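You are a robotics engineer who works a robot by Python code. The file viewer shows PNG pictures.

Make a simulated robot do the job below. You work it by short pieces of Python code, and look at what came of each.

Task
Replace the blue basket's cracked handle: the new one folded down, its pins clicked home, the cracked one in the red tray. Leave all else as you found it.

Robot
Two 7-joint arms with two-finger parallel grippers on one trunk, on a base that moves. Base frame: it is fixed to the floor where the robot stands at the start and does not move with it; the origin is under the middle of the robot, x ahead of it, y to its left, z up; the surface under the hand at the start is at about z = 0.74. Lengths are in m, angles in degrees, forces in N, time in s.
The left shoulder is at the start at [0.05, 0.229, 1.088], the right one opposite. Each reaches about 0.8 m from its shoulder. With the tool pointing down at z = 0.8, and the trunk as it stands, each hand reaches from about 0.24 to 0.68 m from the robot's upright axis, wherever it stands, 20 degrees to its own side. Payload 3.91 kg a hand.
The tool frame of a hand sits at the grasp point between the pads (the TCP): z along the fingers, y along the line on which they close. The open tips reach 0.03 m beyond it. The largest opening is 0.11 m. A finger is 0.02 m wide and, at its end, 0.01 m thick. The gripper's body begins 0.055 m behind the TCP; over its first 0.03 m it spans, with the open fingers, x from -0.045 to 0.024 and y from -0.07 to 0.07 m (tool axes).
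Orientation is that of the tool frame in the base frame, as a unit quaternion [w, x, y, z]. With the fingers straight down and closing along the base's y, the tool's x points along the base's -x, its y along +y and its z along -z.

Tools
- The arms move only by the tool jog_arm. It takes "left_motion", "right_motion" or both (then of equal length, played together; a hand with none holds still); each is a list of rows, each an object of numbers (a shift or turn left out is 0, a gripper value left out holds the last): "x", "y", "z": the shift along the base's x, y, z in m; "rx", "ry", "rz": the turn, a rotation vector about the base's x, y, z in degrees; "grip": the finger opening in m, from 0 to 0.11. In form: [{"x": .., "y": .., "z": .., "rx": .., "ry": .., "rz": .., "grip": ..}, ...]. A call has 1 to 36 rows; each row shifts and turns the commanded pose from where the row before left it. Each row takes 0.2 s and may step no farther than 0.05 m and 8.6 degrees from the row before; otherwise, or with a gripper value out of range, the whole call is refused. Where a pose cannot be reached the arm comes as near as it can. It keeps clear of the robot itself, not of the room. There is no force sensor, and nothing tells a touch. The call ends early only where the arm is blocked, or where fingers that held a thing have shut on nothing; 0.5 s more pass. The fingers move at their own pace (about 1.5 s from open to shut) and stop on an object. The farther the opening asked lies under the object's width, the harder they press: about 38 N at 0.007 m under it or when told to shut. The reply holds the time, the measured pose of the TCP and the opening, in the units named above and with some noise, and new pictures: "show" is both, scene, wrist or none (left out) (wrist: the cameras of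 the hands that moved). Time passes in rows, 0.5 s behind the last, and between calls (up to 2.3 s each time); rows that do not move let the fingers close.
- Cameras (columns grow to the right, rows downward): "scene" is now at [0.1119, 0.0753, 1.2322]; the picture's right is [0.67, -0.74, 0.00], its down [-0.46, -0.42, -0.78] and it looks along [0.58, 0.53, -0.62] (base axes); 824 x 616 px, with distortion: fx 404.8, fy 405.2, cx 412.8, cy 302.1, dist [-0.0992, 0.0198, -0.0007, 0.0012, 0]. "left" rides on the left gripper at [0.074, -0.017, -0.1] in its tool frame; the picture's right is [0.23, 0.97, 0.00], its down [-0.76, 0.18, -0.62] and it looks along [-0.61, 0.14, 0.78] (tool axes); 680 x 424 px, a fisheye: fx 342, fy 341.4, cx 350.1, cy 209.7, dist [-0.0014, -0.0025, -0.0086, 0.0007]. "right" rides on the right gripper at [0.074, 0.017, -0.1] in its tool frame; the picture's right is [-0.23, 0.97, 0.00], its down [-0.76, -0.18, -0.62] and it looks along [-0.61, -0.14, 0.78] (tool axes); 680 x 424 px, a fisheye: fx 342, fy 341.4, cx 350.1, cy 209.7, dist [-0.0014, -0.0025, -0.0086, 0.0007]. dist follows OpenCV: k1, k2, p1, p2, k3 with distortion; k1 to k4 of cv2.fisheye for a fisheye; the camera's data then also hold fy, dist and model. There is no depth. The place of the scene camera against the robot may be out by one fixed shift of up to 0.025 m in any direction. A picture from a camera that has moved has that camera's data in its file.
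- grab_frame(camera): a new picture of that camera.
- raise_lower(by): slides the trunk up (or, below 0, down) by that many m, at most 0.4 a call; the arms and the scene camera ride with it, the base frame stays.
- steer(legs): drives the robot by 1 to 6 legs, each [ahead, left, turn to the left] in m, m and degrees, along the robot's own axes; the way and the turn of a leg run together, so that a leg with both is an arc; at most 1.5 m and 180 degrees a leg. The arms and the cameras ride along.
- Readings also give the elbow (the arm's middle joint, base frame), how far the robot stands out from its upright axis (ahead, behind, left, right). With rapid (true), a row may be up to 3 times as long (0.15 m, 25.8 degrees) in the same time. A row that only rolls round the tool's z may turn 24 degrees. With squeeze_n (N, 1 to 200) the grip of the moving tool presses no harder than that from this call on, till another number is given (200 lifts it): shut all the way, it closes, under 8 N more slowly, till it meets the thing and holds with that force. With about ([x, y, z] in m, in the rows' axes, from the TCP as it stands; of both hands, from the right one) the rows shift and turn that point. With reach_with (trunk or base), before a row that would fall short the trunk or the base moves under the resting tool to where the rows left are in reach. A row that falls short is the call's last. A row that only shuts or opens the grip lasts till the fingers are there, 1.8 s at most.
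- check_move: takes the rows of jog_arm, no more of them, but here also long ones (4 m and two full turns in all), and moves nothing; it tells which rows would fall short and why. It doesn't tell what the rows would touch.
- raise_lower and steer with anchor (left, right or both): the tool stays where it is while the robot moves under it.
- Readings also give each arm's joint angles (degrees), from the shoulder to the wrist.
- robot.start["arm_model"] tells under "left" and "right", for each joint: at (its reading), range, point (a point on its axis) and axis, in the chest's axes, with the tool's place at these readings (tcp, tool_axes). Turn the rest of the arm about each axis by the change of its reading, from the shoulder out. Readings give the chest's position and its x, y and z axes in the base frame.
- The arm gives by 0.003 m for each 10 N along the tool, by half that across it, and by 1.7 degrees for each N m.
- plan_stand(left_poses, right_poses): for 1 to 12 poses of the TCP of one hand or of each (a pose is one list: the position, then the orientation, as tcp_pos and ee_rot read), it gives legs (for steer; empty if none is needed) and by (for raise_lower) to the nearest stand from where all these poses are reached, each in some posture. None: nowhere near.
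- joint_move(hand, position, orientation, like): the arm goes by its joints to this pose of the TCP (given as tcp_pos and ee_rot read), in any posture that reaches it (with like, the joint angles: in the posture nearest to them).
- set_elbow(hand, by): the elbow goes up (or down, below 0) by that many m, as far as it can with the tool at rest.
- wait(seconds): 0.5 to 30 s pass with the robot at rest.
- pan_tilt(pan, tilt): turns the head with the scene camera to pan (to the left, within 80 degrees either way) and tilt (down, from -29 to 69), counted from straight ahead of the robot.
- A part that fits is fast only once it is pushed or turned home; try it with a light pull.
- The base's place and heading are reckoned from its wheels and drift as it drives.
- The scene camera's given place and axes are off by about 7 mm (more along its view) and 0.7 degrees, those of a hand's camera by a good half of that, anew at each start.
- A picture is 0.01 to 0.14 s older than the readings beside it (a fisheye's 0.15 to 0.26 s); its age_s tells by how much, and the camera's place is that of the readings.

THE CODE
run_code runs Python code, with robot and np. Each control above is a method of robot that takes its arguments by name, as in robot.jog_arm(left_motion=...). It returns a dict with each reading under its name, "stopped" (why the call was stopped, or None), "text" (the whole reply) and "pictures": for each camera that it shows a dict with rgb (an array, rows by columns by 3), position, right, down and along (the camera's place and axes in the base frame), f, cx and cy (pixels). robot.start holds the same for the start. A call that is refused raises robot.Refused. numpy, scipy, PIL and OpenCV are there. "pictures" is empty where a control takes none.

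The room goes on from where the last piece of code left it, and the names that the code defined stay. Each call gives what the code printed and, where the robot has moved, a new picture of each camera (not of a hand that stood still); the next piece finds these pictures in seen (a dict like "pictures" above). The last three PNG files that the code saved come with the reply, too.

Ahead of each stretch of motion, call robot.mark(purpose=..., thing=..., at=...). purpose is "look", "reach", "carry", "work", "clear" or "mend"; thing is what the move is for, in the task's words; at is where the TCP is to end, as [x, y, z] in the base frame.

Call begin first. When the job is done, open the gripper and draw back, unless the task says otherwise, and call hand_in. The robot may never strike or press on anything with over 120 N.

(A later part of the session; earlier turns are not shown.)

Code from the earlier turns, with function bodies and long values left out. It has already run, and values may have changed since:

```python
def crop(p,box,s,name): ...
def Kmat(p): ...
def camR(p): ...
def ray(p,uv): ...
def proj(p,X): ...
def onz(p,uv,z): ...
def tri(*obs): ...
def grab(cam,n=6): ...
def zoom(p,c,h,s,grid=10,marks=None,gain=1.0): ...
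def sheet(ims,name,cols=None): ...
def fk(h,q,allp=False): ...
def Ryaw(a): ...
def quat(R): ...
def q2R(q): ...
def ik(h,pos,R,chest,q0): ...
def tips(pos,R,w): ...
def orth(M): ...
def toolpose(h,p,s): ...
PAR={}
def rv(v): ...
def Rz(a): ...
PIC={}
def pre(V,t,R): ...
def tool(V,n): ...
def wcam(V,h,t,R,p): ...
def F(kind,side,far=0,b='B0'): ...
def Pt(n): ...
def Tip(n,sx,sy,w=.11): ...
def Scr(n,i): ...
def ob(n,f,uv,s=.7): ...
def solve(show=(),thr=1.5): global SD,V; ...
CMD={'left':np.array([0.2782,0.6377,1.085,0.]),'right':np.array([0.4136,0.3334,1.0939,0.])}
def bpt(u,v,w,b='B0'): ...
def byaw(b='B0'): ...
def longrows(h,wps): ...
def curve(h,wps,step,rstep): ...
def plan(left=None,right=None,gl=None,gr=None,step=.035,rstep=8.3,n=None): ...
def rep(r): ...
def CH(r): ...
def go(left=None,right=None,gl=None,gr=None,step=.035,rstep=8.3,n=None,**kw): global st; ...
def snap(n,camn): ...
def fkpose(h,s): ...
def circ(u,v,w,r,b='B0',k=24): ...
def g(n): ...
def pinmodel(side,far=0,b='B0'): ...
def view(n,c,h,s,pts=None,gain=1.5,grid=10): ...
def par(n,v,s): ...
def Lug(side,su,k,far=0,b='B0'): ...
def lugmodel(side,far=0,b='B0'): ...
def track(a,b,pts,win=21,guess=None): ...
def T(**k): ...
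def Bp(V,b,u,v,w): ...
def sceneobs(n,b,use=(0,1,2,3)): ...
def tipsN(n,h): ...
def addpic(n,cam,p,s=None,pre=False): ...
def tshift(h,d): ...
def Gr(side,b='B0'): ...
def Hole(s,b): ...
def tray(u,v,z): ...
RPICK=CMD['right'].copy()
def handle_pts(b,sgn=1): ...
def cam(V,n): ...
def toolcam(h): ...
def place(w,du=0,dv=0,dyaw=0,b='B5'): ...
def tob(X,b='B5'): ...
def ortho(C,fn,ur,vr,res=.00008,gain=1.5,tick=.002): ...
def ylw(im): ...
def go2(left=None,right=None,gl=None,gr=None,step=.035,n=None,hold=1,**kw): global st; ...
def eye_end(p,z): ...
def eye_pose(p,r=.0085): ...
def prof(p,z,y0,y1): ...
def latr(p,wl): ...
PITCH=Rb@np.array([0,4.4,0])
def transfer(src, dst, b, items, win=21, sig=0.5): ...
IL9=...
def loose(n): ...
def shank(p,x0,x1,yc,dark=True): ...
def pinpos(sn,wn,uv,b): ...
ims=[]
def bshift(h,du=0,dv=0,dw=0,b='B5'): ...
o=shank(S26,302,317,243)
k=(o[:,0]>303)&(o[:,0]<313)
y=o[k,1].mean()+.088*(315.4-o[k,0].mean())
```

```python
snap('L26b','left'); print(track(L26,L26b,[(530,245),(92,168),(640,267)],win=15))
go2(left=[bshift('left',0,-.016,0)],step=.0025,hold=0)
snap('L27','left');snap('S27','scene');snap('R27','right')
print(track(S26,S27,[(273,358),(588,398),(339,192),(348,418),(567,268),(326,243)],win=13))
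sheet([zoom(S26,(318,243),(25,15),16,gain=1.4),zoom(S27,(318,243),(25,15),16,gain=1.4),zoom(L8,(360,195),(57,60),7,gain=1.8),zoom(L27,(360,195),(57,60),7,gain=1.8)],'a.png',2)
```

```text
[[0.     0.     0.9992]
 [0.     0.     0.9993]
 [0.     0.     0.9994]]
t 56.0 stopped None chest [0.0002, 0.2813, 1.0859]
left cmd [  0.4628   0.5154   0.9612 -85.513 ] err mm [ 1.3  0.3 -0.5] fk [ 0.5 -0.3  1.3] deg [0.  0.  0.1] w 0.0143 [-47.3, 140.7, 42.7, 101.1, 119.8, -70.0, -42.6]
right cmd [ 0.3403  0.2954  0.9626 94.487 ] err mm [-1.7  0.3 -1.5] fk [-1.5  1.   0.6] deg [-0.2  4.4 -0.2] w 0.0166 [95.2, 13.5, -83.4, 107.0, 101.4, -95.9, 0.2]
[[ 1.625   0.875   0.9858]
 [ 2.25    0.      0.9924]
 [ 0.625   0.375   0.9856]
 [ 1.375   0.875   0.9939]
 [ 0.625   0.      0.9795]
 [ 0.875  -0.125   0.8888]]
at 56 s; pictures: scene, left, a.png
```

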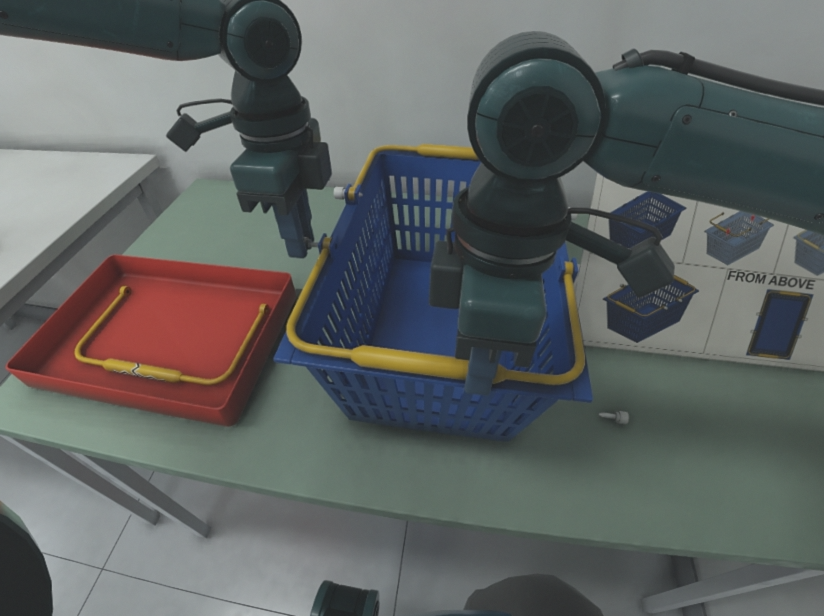

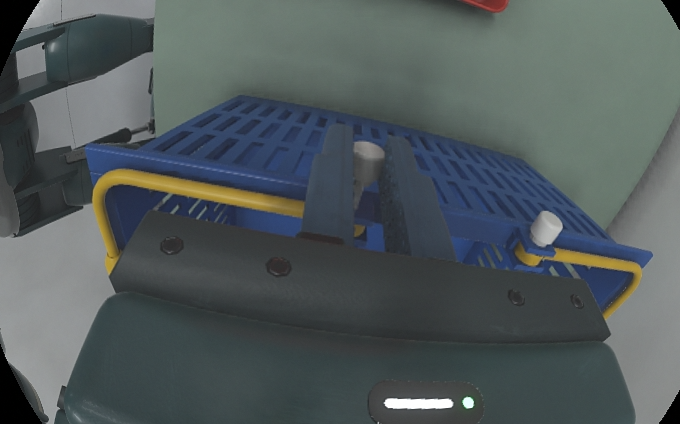

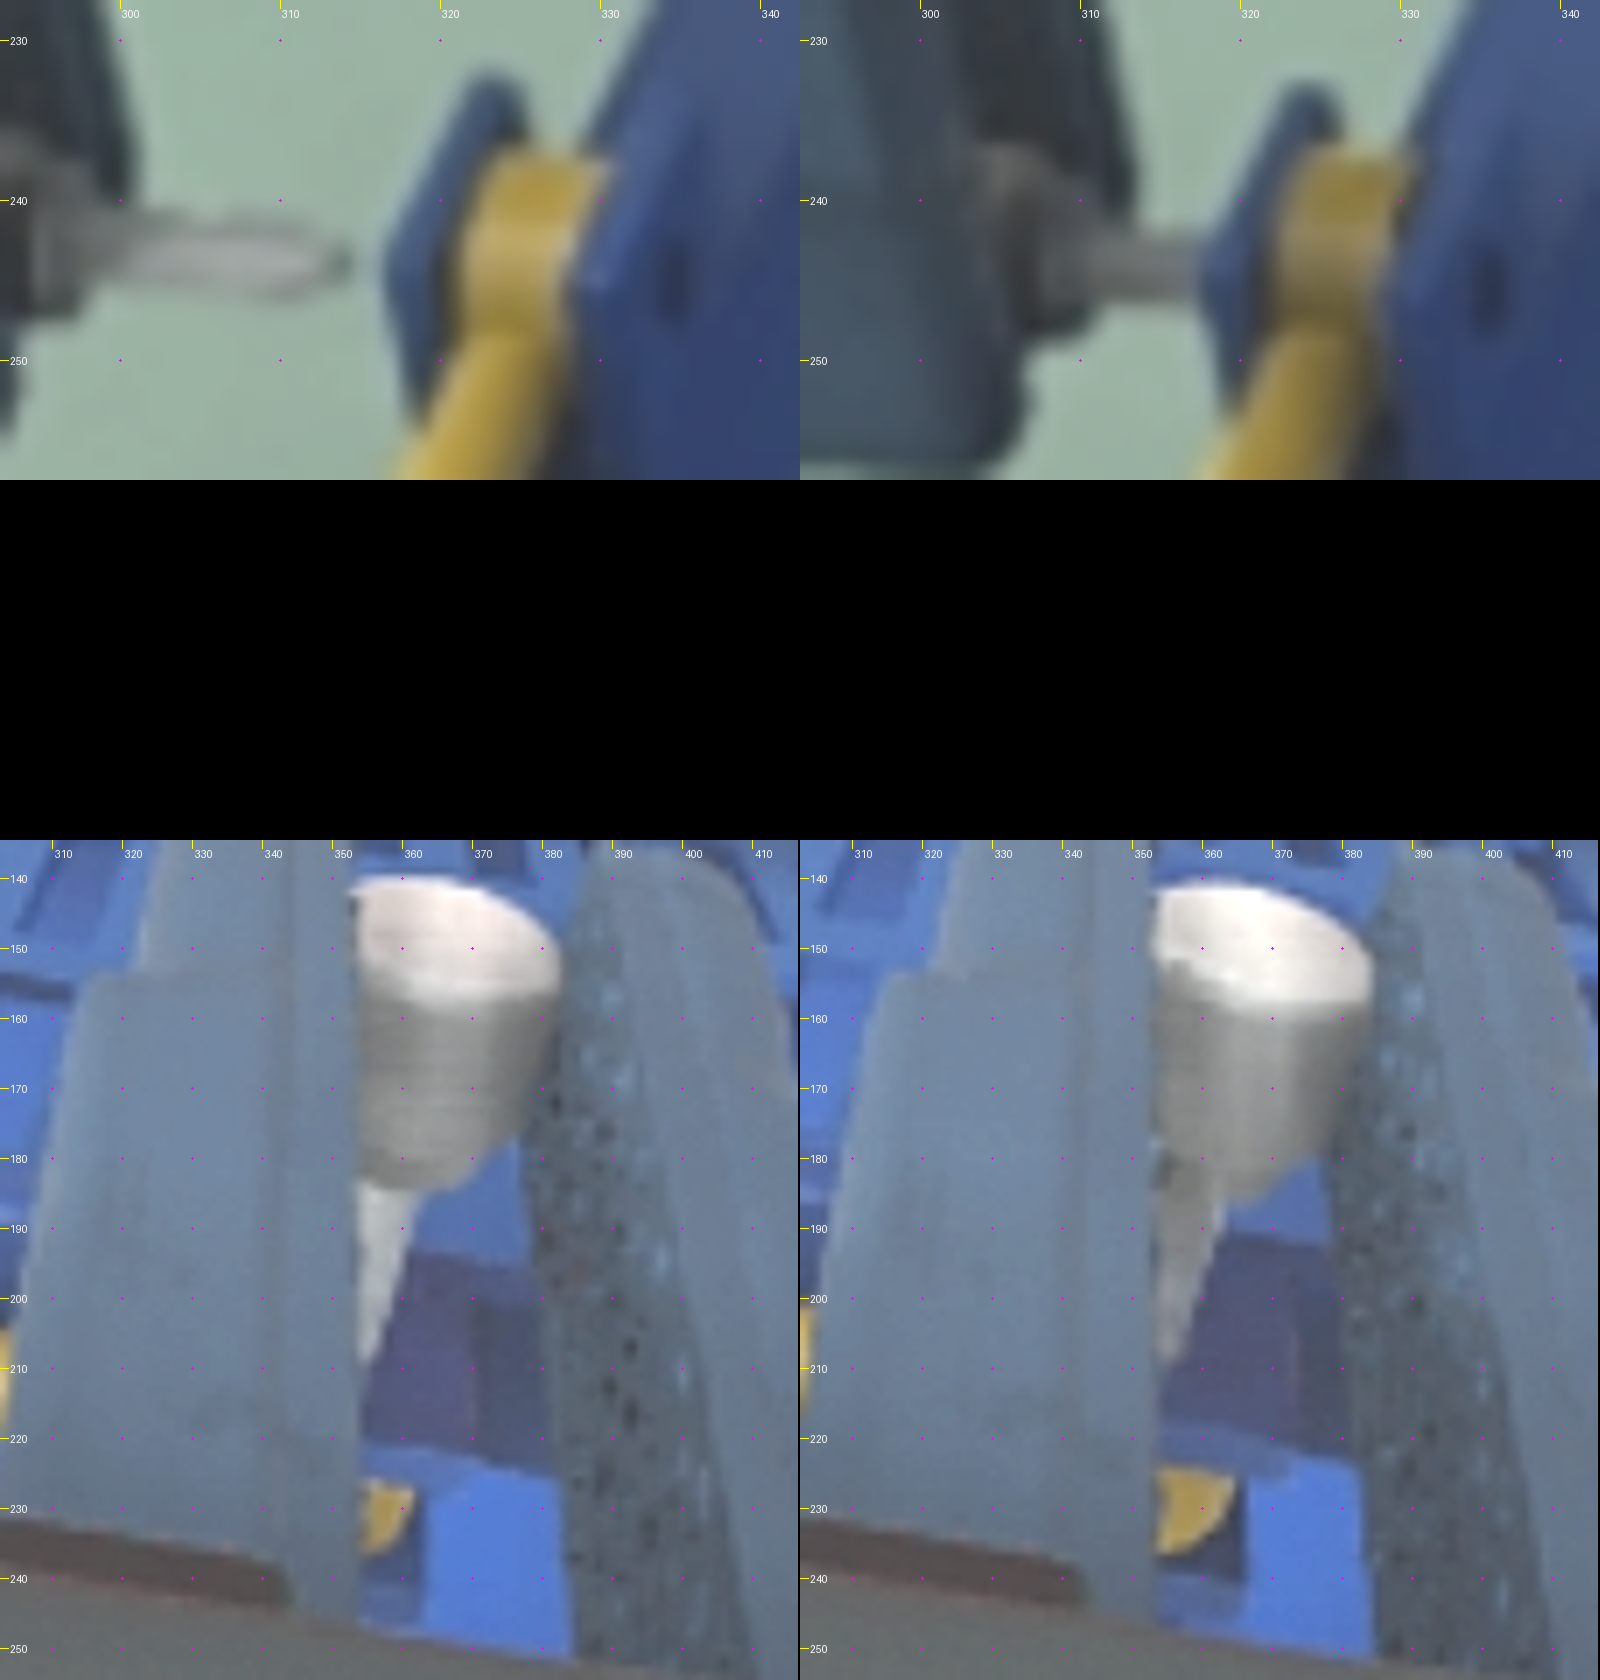

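```python
robot.mark(purpose='clear',thing='new handle',at=bshift('right',0,0,.03)[:3].tolist())
go2(gr=.036,hold=0)
robot.mark(purpose='reach',thing='right pin',at=RPICK[:3].tolist())
yr=RPICK[3]
Rw=[bshift('right',0,-.002,.028),[.365,.21,1.0,yr],[.42,.115,.95,yr],[.439,.091,.85,yr],[.44,.09,.7735,yr]]
m,ends=plan(right=Rw,step=.03)
rows=m['right_motion']
for r in rows[2:8]: r['rx']=float(-PITCH[0]/6); r['ry']=float(-PITCH[1]/6)
print(len(rows),robot.check_move(right_motion=rows)['text'])
st=robot.jog_arm(right_motion=rows+[{'x':0.0}]*2); CMD['right']=ends['right']; rep(st)
snap('L28','left');snap('S28','scene');snap('R28','right')
print(track(R18,R28,[(352,182),(364,228),(190,292),(105,265),(85,172)],win=25))
print(track(S27,S28,[(273,358),(588,398),(339,192),(348,418),(567,268),(326,243),(300,250),(155,158)],win=13))
sheet([zoom(R18,(355,195),50,8,gain=1.8),zoom(R28,(355,195),50,8,gain=1.8),zoom(S28,(318,243),25,16,gain=1.4),zoom(S28,(568,268),25,16,gain=1.4)],'a.png',2)
```

```text
t 56.8 stopped None chest [0.0002, 0.2813, 1.0859]
left cmd [  0.4628   0.5154   0.9612 -85.513 ] err mm [ 1.3  0.1 -0.6] fk [ 0.2 -0.5  1.3] deg [0.1 0.2 0.1] w 0.0143 [-47.3, 140.7, 42.7, 101.1, 119.9, -70.0, -42.7]
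right cmd [ 0.3403  0.2954  0.9626 94.487 ] err mm [-1.8  0.4 -1.4] fk [-1.5  1.   0.6] deg [-0.2  4.3 -0.2] w 0.0355 [95.2, 13.5, -83.4, 107.0, 101.4, -95.9, 0.3]
16 every row is in reach
t 60.5 stopped None chest [0.0002, 0.2805, 1.0879]
left cmd [  0.4628   0.5154   0.9612 -85.513 ] err mm [ 1.5 -0.  -0.6] fk [ 1.  -0.7 -0.1] deg [-0.1  0.1  0.1] w 0.0143 [-47.5, 140.7, 42.7, 101.1, 119.7, -69.7, -42.6]
right cmd [ 0.44    0.09    0.7735 94.9183] err mm [-1.4  1.4 -2. ] fk [-1.6  1.4 -0.8] deg [0.2 0.2 0. ] w 0.0355 [74.4, 44.9, -93.1, 103.1, 76.0, -78.9, -35.1]
[[-2.5    -3.      0.9877]
 [-2.     -3.375   0.9841]
 [ 0.     -1.75    0.9816]
 [ 0.375  -2.125   0.9989]
 [ 0.625  -1.625   0.9978]]
[[ 0.875   1.      0.9958]
 [-0.125   0.875   0.9656]
 [ 0.5     0.875   0.9856]
 [ 0.375   0.5     0.9962]
 [-0.25    1.625   0.9929]
 [ 0.5     1.25    0.9802]
 [ 0.625   0.875   0.9673]
 [ 0.625   0.5     0.9933]]
at 61 s; pictures: scene, right, a.png
```

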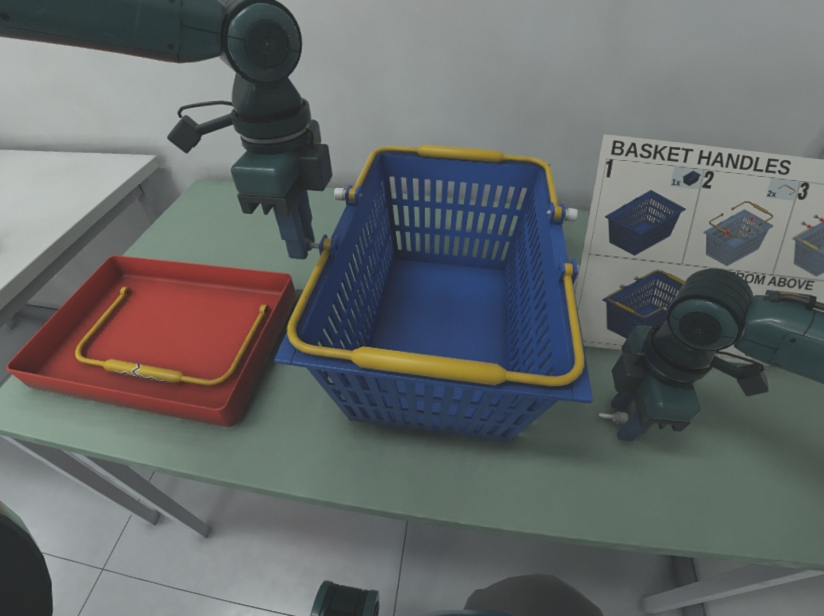

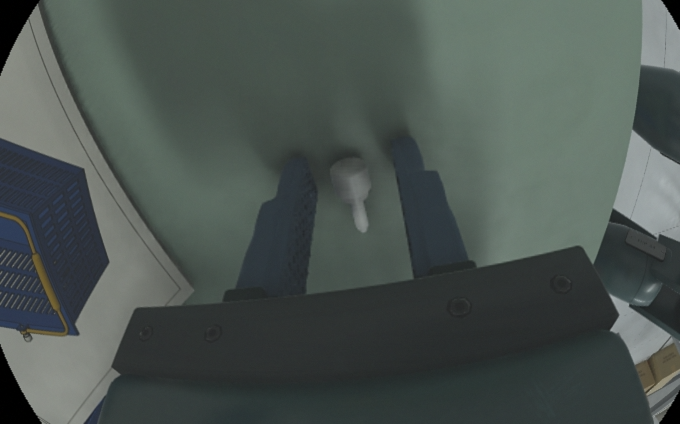

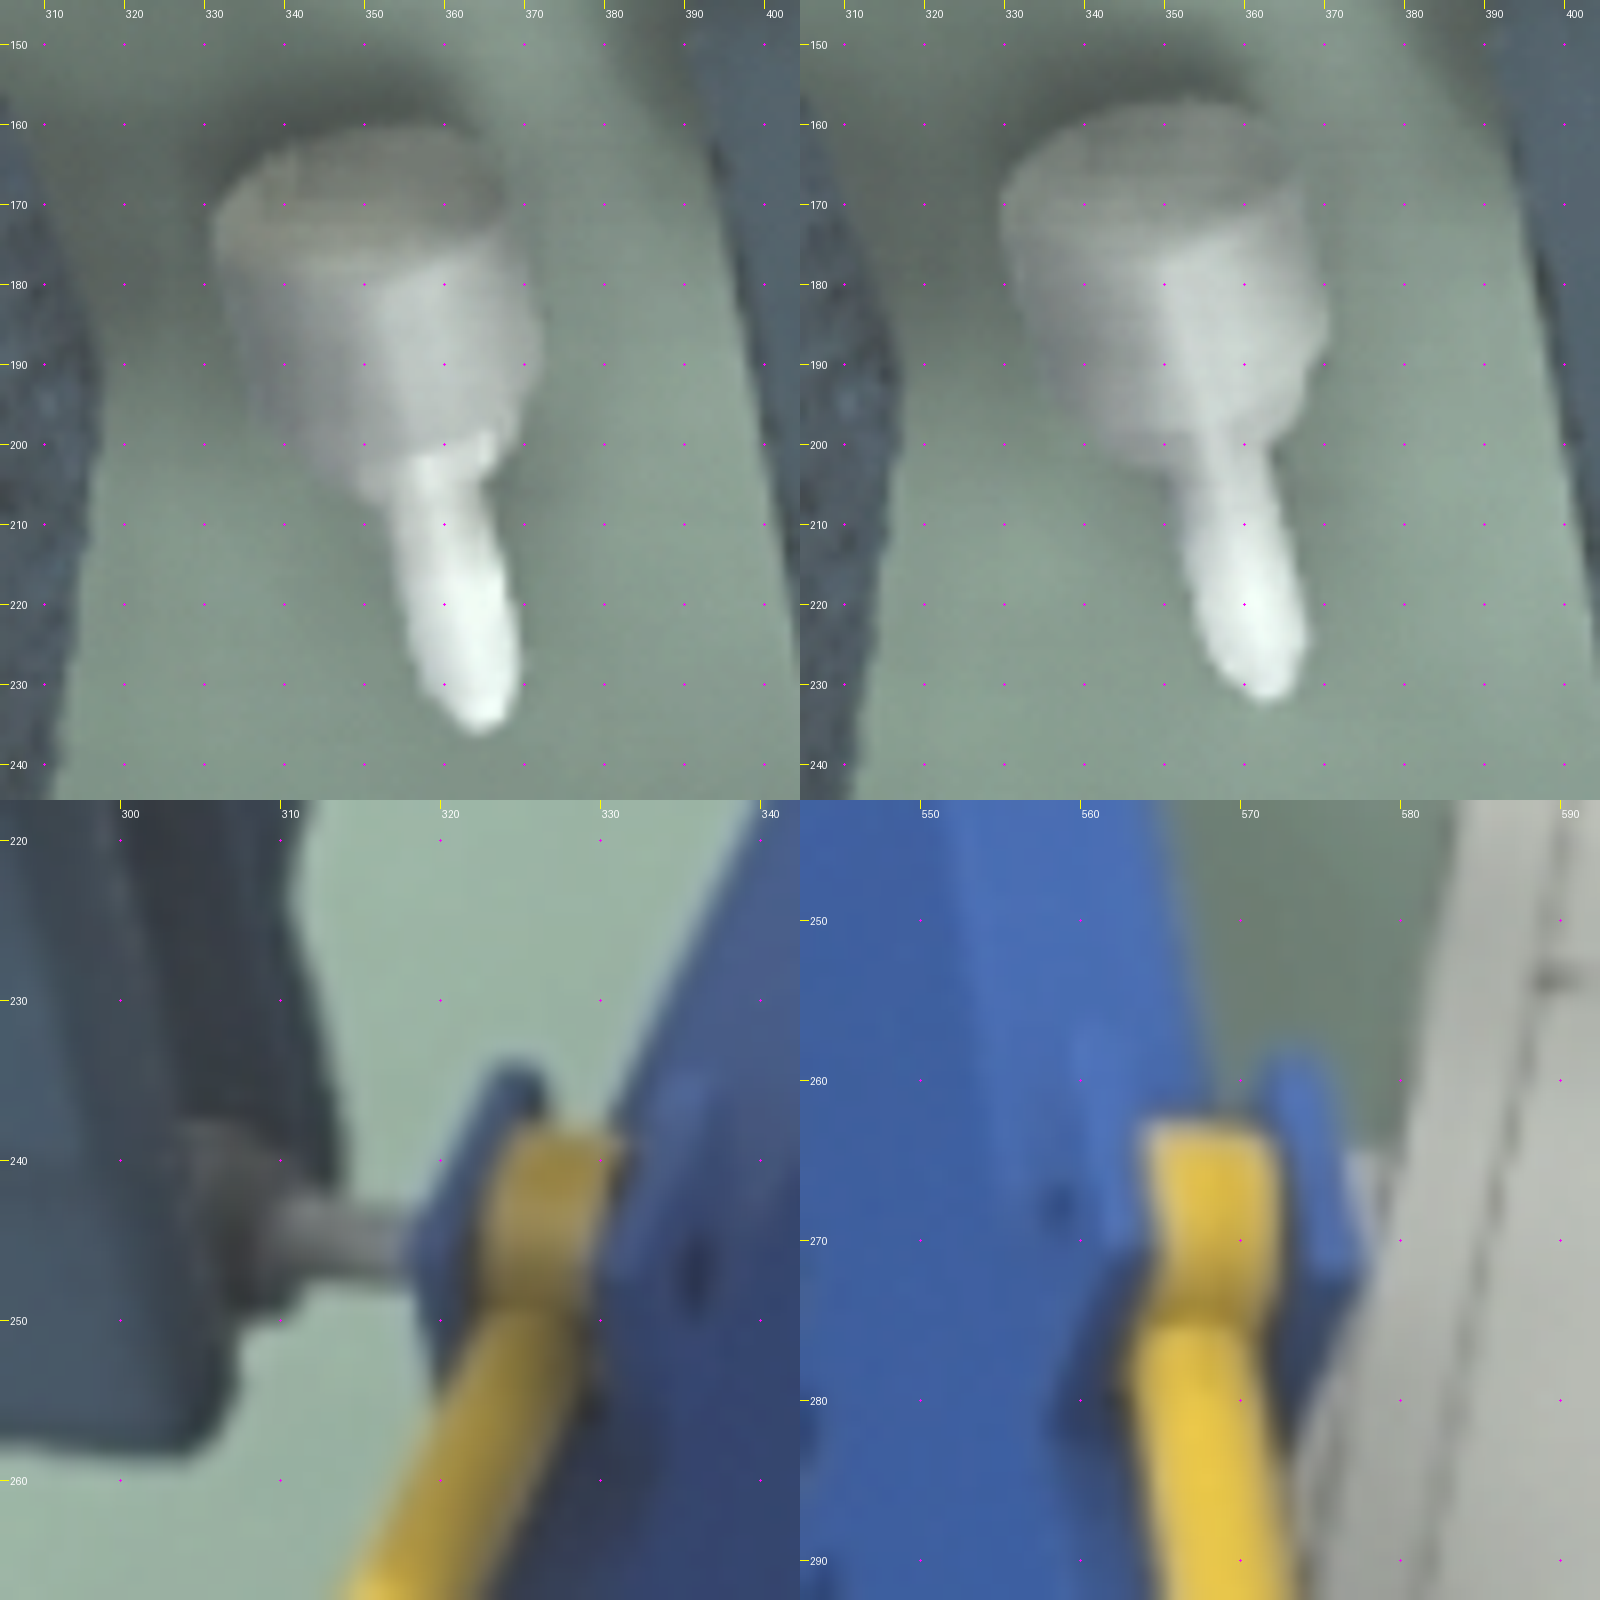

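```python
Ct=toolcam('right'); p=onz(Ct,(349.3,178.4),.0243); print(p,onz(Ct,(352.3,180),.0229))
go2(right=[tshift('right',[p[0]+.003,p[1],.0008])],gr=0,n=2,hold=0)
snap('R29','right');snap('S29','scene');snap('L29','left')
sheet([zoom(R17,(355,195),50,8,gain=1.8),zoom(R29,(355,195),50,8,gain=1.8)],'a.png',2)
par('B6',V['B5'],1);loose('S29');loose('L29')
sceneobs('S29','B6',(0,1,2,3))
IS=[(lambda b:F('head',-1,1,b),(571,213)),(lambda b:F('bot',-1,0,b),(507.5,440.3))]
transfer('S3','S29','B6',IS,15)
transfer('L9','L29','B6',IL9,15)
solve(['B5','B6','n_L29','n_S29'])
print(track(S16,S29,[(273,358),(588,398),(299,341),(353,353),(505,372),(572,375),(567,262),(567,274),(572,259),(326,238),(325,248),(323,233)],win=9))
par('n_S16',V['n_S16'],np.array([.0005]*3+[.0007]*3))
sheet([ortho(cam(V,n),lambda a,c:bpt(-c,-a,0,b),(-.15,.15),(.11,.175),.0002,1.3,.01)[0] for n,b in(('S3','B0'),('S16','B5'),('S29','B6'))],'b.png',1)
```

```text
[-0.0022 -0.0017  0.0243] [-0.0023 -0.0004  0.0229]
t 61.3 stopped None chest [0.0001, 0.2805, 1.088]
left cmd [  0.4628   0.5154   0.9612 -85.513 ] err mm [ 1.5 -0.  -0.6] fk [ 1.  -0.7 -0.1] deg [-0.1  0.1  0.3] w 0.0143 [-47.5, 140.7, 42.7, 101.1, 119.7, -69.7, -42.6]
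right cmd [ 0.4417  0.0893  0.7727 94.9183] err mm [-0.3  1.3 -0.9] fk [-1.6  1.6 -0.7] deg [0.2 0.2 0. ] w 0.0143 [74.3, 44.8, -93.0, 102.6, 76.1, -78.8, -35.5]
[[0.375  2.125  0.9954]
 [1.375  2.25   0.9475]
 [0.25   1.75   0.9924]
 [0.125  0.625  0.9788]]
S29 [[0.59, 1.15, 0.98], [1.0, 1.86, 0.97]]
L29 [[-7.75, -16.96, 0.55], [16.42, -13.25, 1.0], [20.41, -22.68, 0.99], [0.37, -16.61, 0.99]]
res S3 [509.  440.3] [-1.8  0. ]
rms 0.35827070689676227
B5 [0.4772 0.3506 0.9413 0.0787] [0.0003 0.0003 1.     0.0011]
B6 [0.4764 0.3496 0.9413 0.0827] [0.0013 0.0013 1.     0.0019]
n_L29 [ 0.0001 -0.0002  0.0009  0.001   0.0011  0.0001] [0.0013 0.0013 0.0005 0.0018 0.0016 0.0017]
n_S29 [-0.0001  0.0001 -0.0005  0.0003  0.0002 -0.    ] [0.0012 0.0012 0.0006 0.0009 0.0009 0.001 ]
[[  2.125    0.875    0.9938]
 [  2.875    0.       0.9431]
 [  0.75     0.75     0.9986]
 [  0.75     0.875    0.9846]
 [  1.125    1.375    0.9885]
 [  1.       1.625    0.9957]
 [  1.375    1.125    0.9851]
 [  1.375    1.25     0.9813]
 [  1.25     1.       0.9446]
 [-11.5     12.       0.6236]
 [  0.875    2.875    0.6501]
 [ 11.125   -1.25     0.4046]]
at 61 s; pictures: scene, right, a.png, b.png
```

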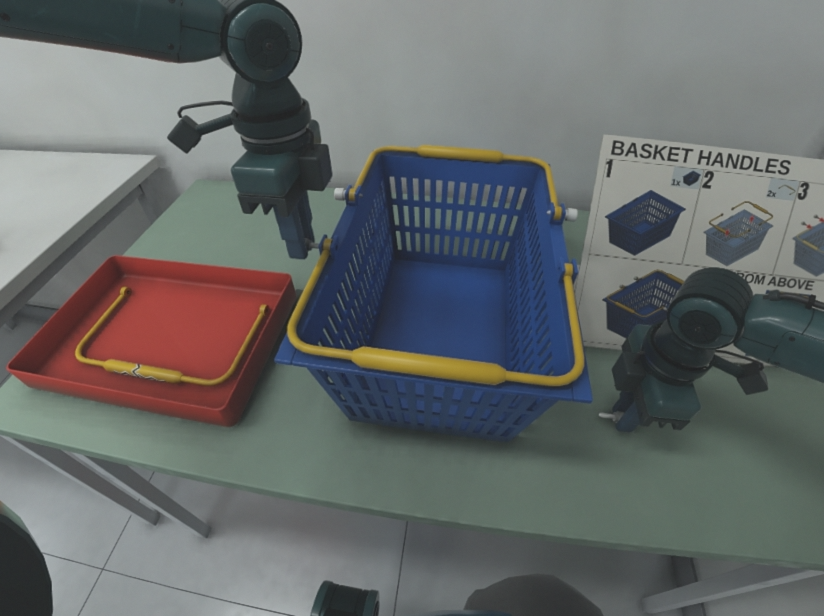

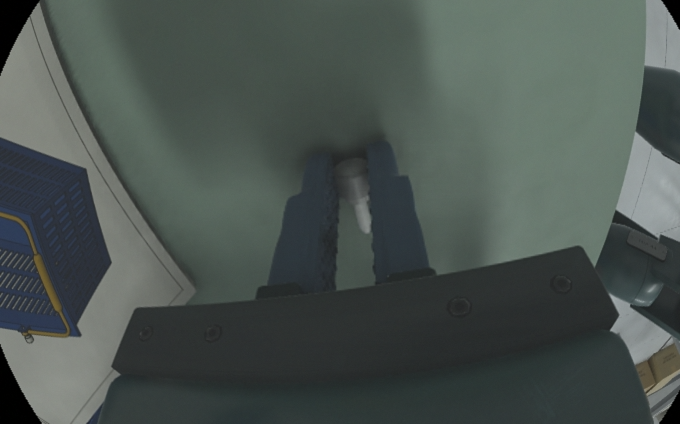

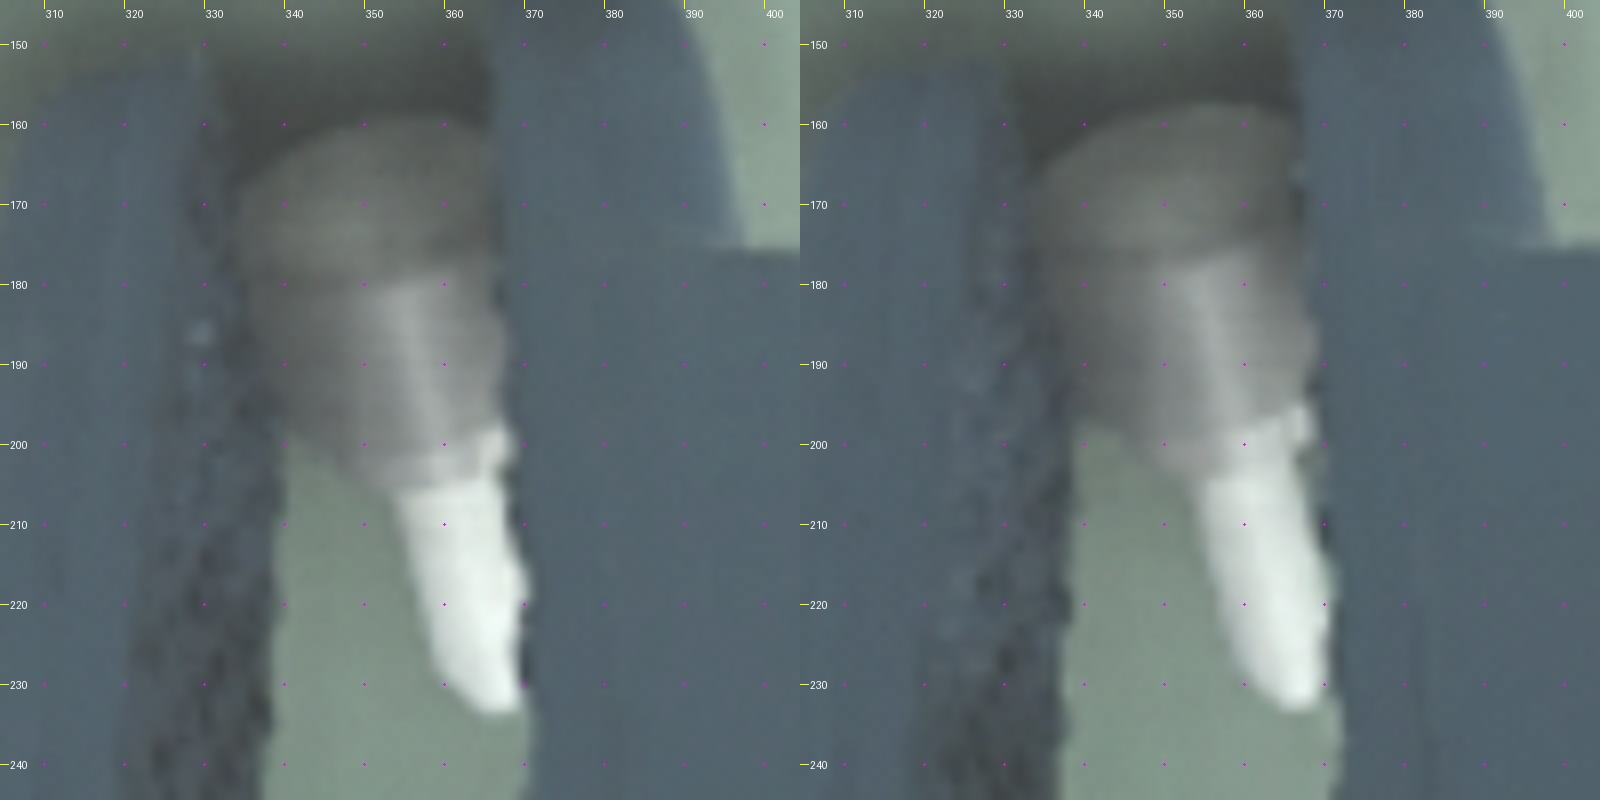

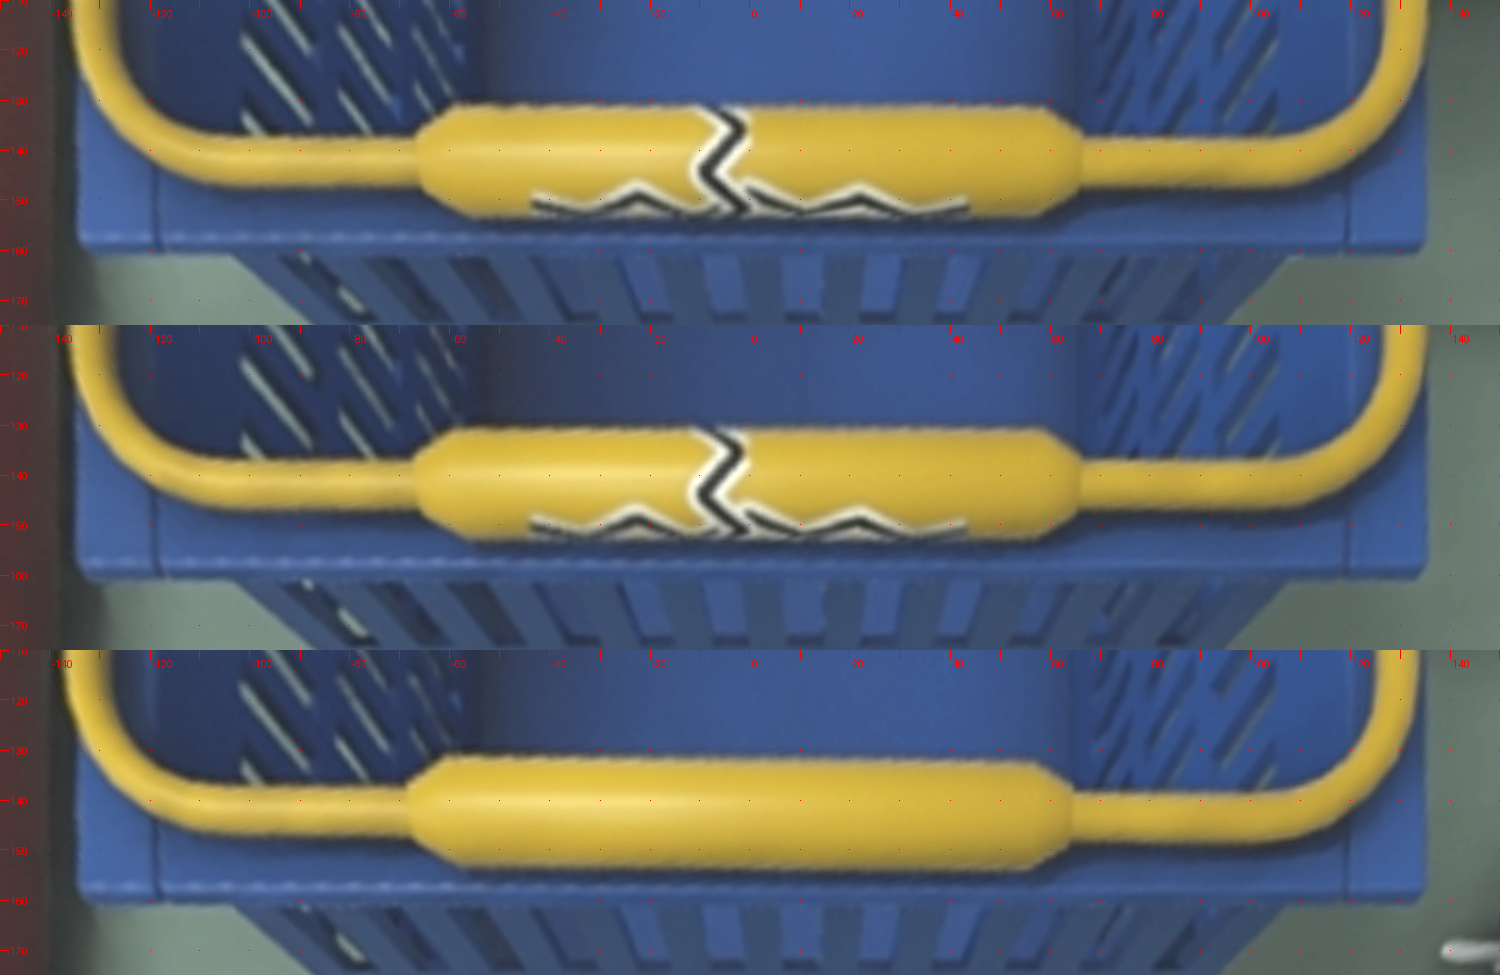

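```python
yr=byaw('B6')+90
robot.mark(purpose='carry',thing='right pin (to its hole)',at=bpt(0,-.182,.0239,'B6').tolist())
go2(right=[[.443,.091,.82,yr],[.468,.118,.925,yr],[*bpt(0,-.2,.0235,'B6'),yr],[*bpt(.0002,-.182,.0239,'B6'),yr]],step=.028,hold=3)
snap('R30','right');snap('S30','scene');snap('L30','left');loose('R30');loose('S30');loose('L30')
par('B7',V['B6'],1)
IR=[(lambda b:F('rim',-1,0,b),(618.7,194.3)),(lambda b:F('rim',-1,1,b),(66.3,276.8)),(lambda b:F('head',-1,1,b),(183,263.5)),(lambda b:Lug(-1,1,0,0,b),(351.7,266.3))]
transfer('R16','R30','B7',IR,13);sceneobs('S30','B7',(0,1,2,3));transfer('S3','S30','B7',IS,15);transfer('L9','L30','B7',IL9,15)
solve(['B6','B7','n_R30','n_R16','n_S30'])
sheet([zoom(S16,(585,272),(30,14),24,gain=1.3),zoom(S30,(586,272),(30,14),24,gain=1.3)],'a.png',1)
sheet([zoom(R16,(358,245),(30,45),14,gain=1.8),zoom(R30,(358,245),(30,45),14,gain=1.8)],'b.png')
```

```text
t 64.0 stopped None chest [0.0003, 0.2804, 1.088]
left cmd [  0.4628   0.5154   0.9612 -85.513 ] err mm [ 1.5 -0.1 -0.6] fk [ 0.7 -0.7  0.6] deg [0.  0.  0.1] w 0.0143 [-47.4, 140.7, 42.7, 101.1, 119.8, -69.8, -42.6]
right cmd [ 0.4916  0.1682  0.9632 94.737 ] err mm [-2.3  1.2 -0.7] fk [-1.   1.5  0.5] deg [0.2 0.2 0.2] w 0.0142 [92.9, 28.8, -82.4, 89.6, 92.7, -99.0, -33.7]
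R30 [[-1.44, -4.04, 0.63], [-4.82, -3.7, 1.0], [-8.57, -7.76, 1.0], [-6.38, -9.97, 0.95]]
[[ 0.      1.625   0.9969]
 [ 1.875   1.625   0.9931]
 [ 0.      1.25    0.9937]
 [-0.125   0.125   0.9844]]
S30 [[0.85, 0.62, 0.98], [0.83, 1.59, 0.98]]
L30 [[-7.61, -15.72, 0.57], [16.49, -13.22, 0.99], [20.57, -22.57, 0.99], [0.5, -16.52, 0.99]]
res S3 [509.  440.3] [-1.8  0. ]
rms 0.3541093258813054
B6 [0.4763 0.3496 0.9413 0.0827] [0.0013 0.0013 1.     0.0019]
B7 [0.4765 0.3494 0.9413 0.0829] [0.0011 0.0011 1.     0.0017]
n_R30 [-0.0004  0.0005 -0.0007  0.0001 -0.0005  0.0002] [0.0011 0.0012 0.0005 0.002  0.0017 0.0017]
n_R16 [-0.0002  0.0009  0.0006  0.0005 -0.0004  0.0006] [0.0004 0.0004 0.0003 0.0015 0.0012 0.0012]
n_S30 [ 0.0001 -0.0001 -0.0004  0.0001  0.0001 -0.    ] [0.0011 0.0011 0.0006 0.0009 0.0009 0.0009]
at 64 s; pictures: scene, right, a.png, b.png
```

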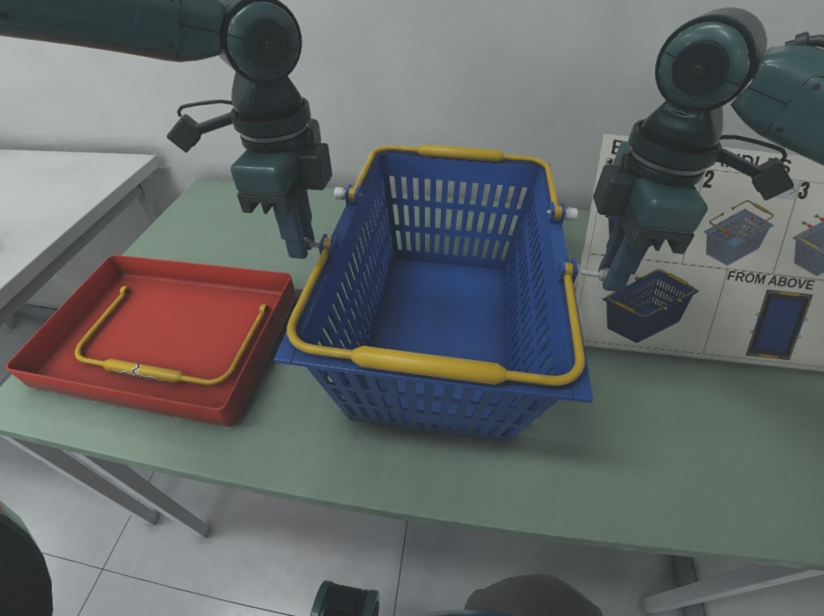

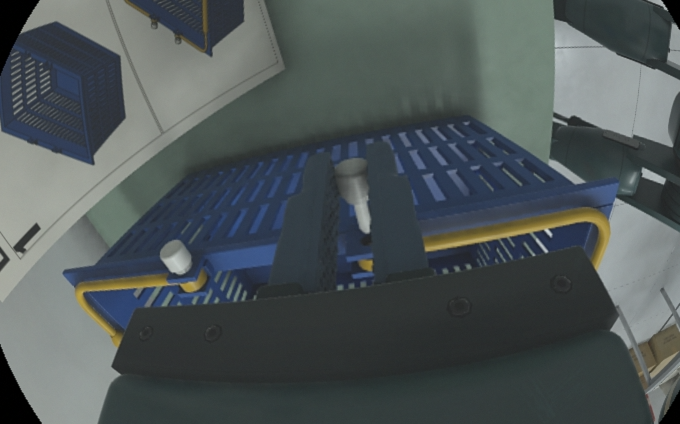

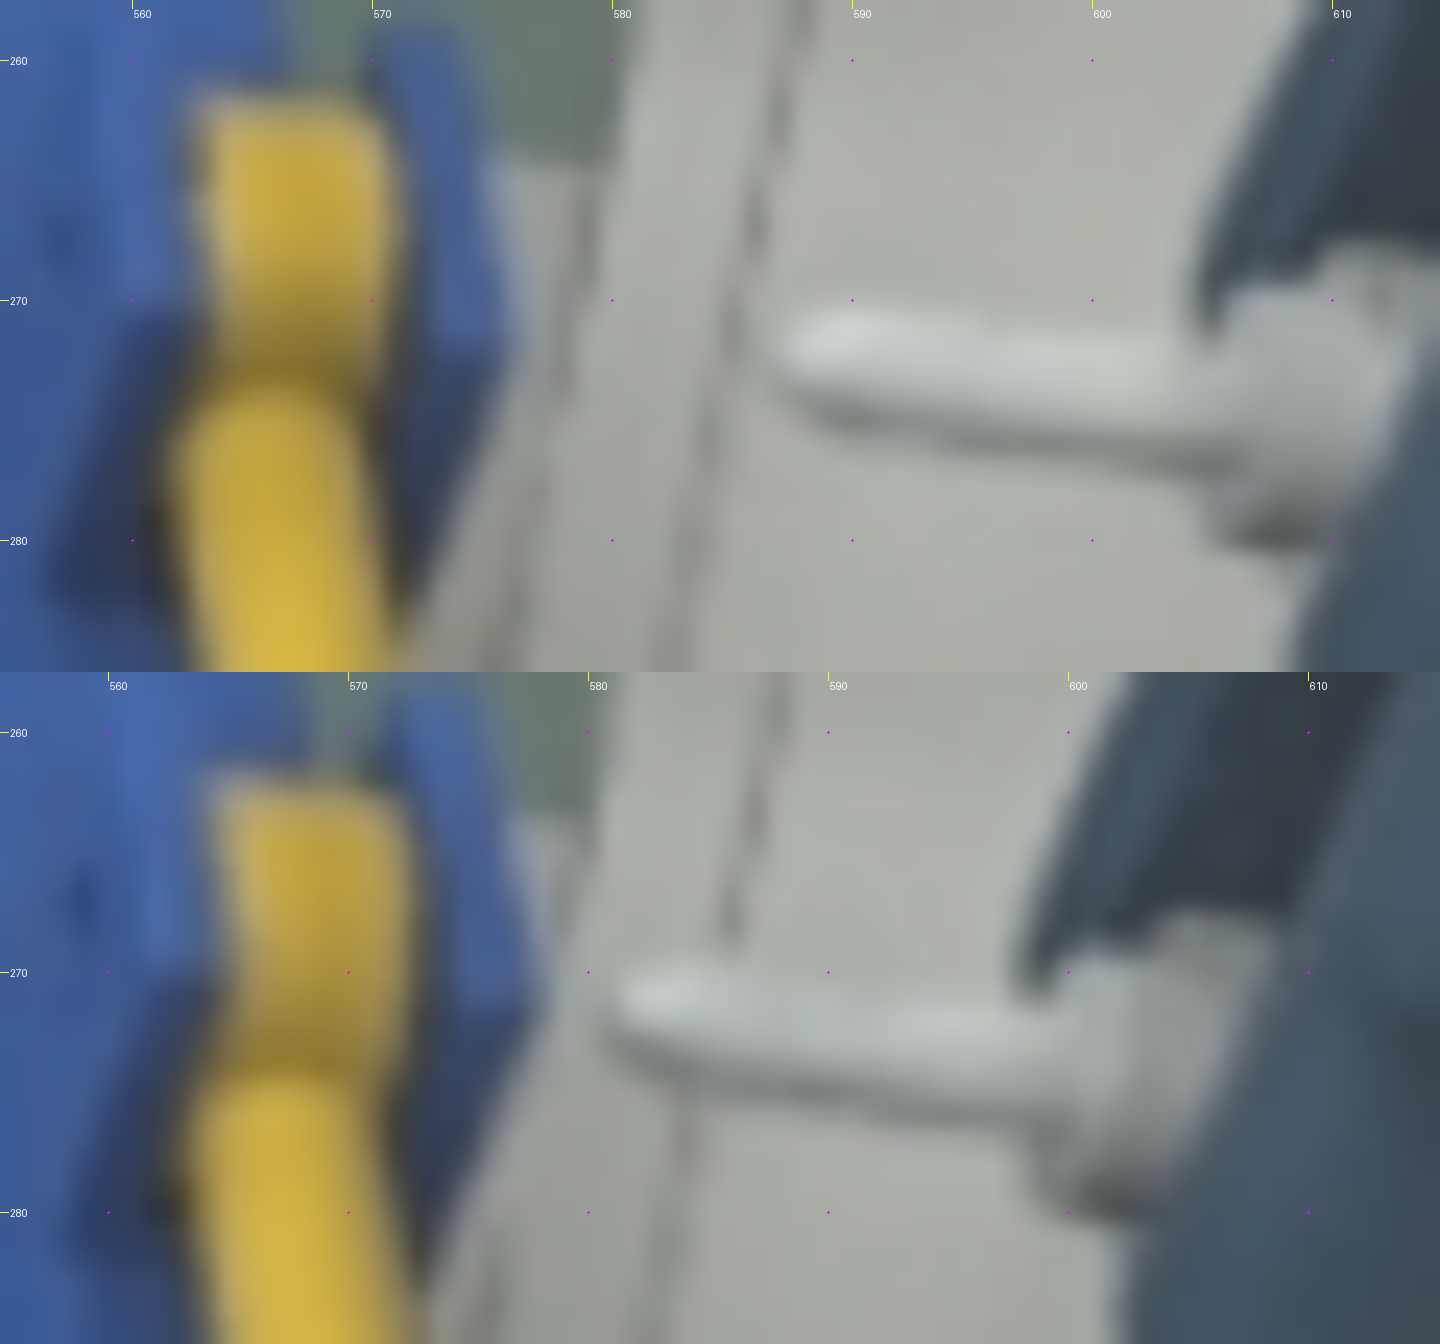

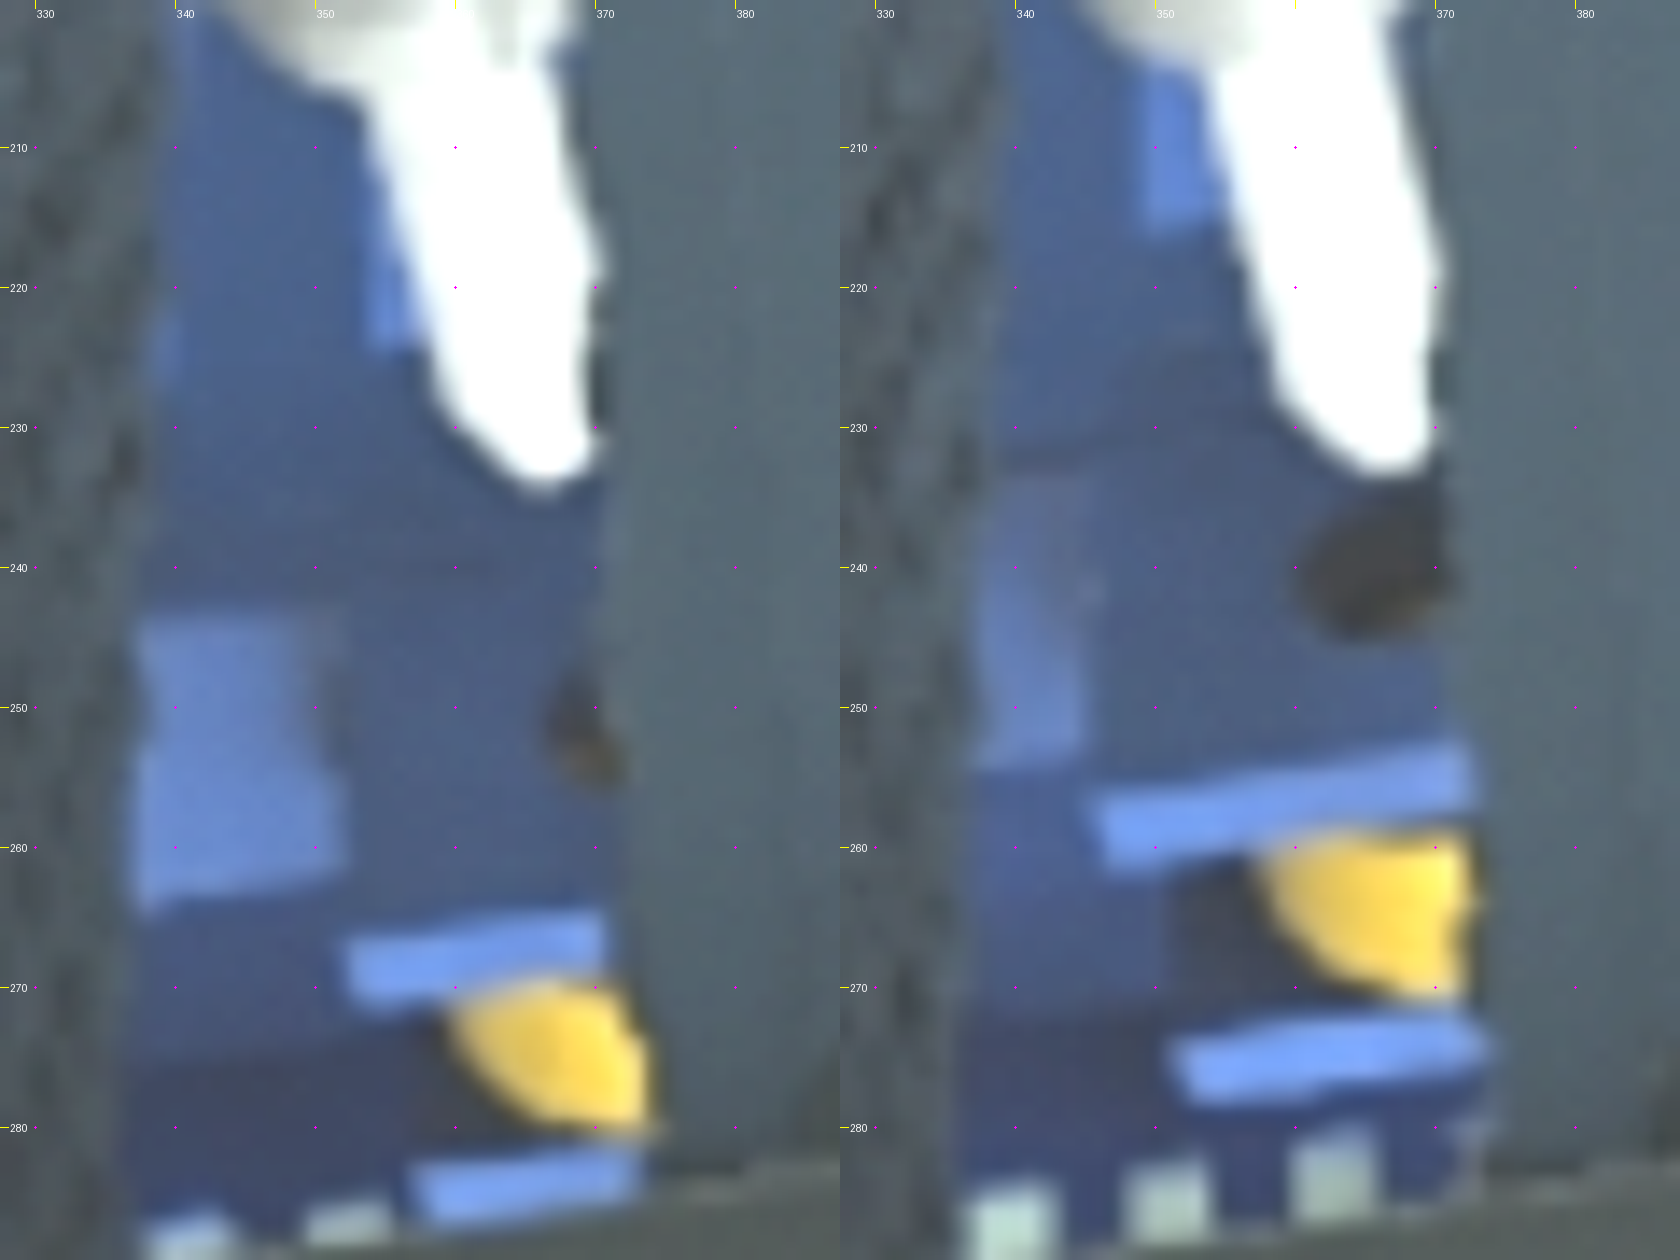

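```python
ob('R30',Hole(-1,'B7'),(366.3,240.2),.5);ob('R30',Lug(-1,1,2,0,'B7'),(351,274),.6);ob('R30',Lug(-1,1,1,0,'B7'),(346.6,261.7),.6)
solve(['B7','n_R30'])
print(pinpos('S16','R16',(586.3,272.3),'B5'));print(pinpos('S30','R30',(580.5,271.6),'B7'))
print(tob(T(S16=(586.3,272.3),R16=(366.5,233))[0],'B5'),tob(T(S30=(580.5,271.6),R30=(366.8,232.2))[0],'B7'))
for sn,b in(('S16','B5'),('S30','B7')): print(proj(cam(V,sn),[bpt(0,-.1238,0,b),Lug(-1,-1,0,0,b)(V),Lug(-1,1,0,0,b)(V)]))
t,R=tool(V,'R15');print('R15 tcp',tob(t,'B4')*1000)
t,R=tool(V,'L6');print('L6 tcp',tob(t,'B1')*1000)
t,R=tool(V,'L30');print('L30 tcp',tob(t,'B7')*1000)
```

```text
res S3 [509.  440.3] [-1.8  0. ]
rms 0.3544124206192845
B7 [0.4765 0.3494 0.9413 0.0829] [0.0011 0.0011 1.     0.0017]
n_R30 [-0.0005  0.0004 -0.0006  0.0001 -0.0005  0.0002] [0.0011 0.0011 0.0005 0.002  0.0016 0.0017]
('basket', array([   0.196 , -154.0733,    0.4563]), 'tool', array([-33.686 ,   0.    ,  23.3187]), 'tcp', array([   0.5317, -187.8182,   23.6872]), 'axis', array([ 0.0113, -0.9999, -0.0026]))
('basket', array([  -1.515 , -145.4164,    0.3459]), 'tool', array([-34.3056,  -0.    ,  23.5911]), 'tcp', array([  -1.3688, -179.7678,   23.8698]), 'axis', array([ 0.0028, -1.    , -0.002 ]))
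[ 0.0006 -0.1541  0.0003] [-0.001  -0.1457 -0.0002]
[[557.9723 269.6165]
 [576.9724 272.3245]
 [574.3786 258.849 ]]
[[560.0083 268.7178]
 [579.1588 271.3701]
 [576.4022 257.8785]]
R15 tcp [   0.0895 -153.6099   23.5813]
L6 tcp [  0.0249 153.7291  26.6597]
L30 tcp [  1.0618 165.3742  22.7648]
at 64 s; pictures: none, as the robot has not moved
```

```python
robot.mark(purpose='work',thing="right pin (push it through lug and eye)",at=bshift('right',.001,.015,0,'B7')[:3].tolist())
go2(right=[bshift('right',.001,.0025,0,'B7'),bshift('right',.001,.015,0,'B7')],step=.002,hold=0)
snap('R31','right');snap('S31','scene');snap('L31','left')
print(track(S30,S31,[(273,358),(590,398),(339,192),(348,418),(572,375),(299,341),(300,250),(155,158)],win=13))
sheet([zoom(S31,(318,243),25,14,gain=1.4),zoom(S31,(578,270),25,14,gain=1.4),zoom(L31,(360,200),50,7,gain=1.6),zoom(R31,(358,220),50,7,gain=1.6)],'a.png',2)
```

```text
t 66.0 stopped None chest [0.0004, 0.2802, 1.088]
left cmd [  0.4628   0.5154   0.9612 -85.513 ] err mm [ 1.5 -0.1 -0.6] fk [ 0.5 -0.5  0.6] deg [0.2 0.  0.1] w 0.0143 [-47.4, 140.7, 42.7, 101.1, 119.8, -69.9, -42.6]
right cmd [ 0.4913  0.1833  0.9632 94.737 ] err mm [-1.2  0.1 -0.1] fk [-1.   0.4  0.4] deg [-0.1  0.1  0. ] w 0.0142 [92.9, 26.6, -82.4, 88.6, 92.5, -99.0, -32.5]
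[[-0.375   0.      0.9968]
 [-0.375   0.125   0.9955]
 [ 0.      0.      0.9966]
 [-0.125   0.125   0.9986]
 [-0.125   0.      0.998 ]
 [-0.25    0.      0.9987]
 [-0.25    0.125   0.9788]
 [ 0.      0.      0.9989]]
at 66 s; pictures: scene, right, a.png
```

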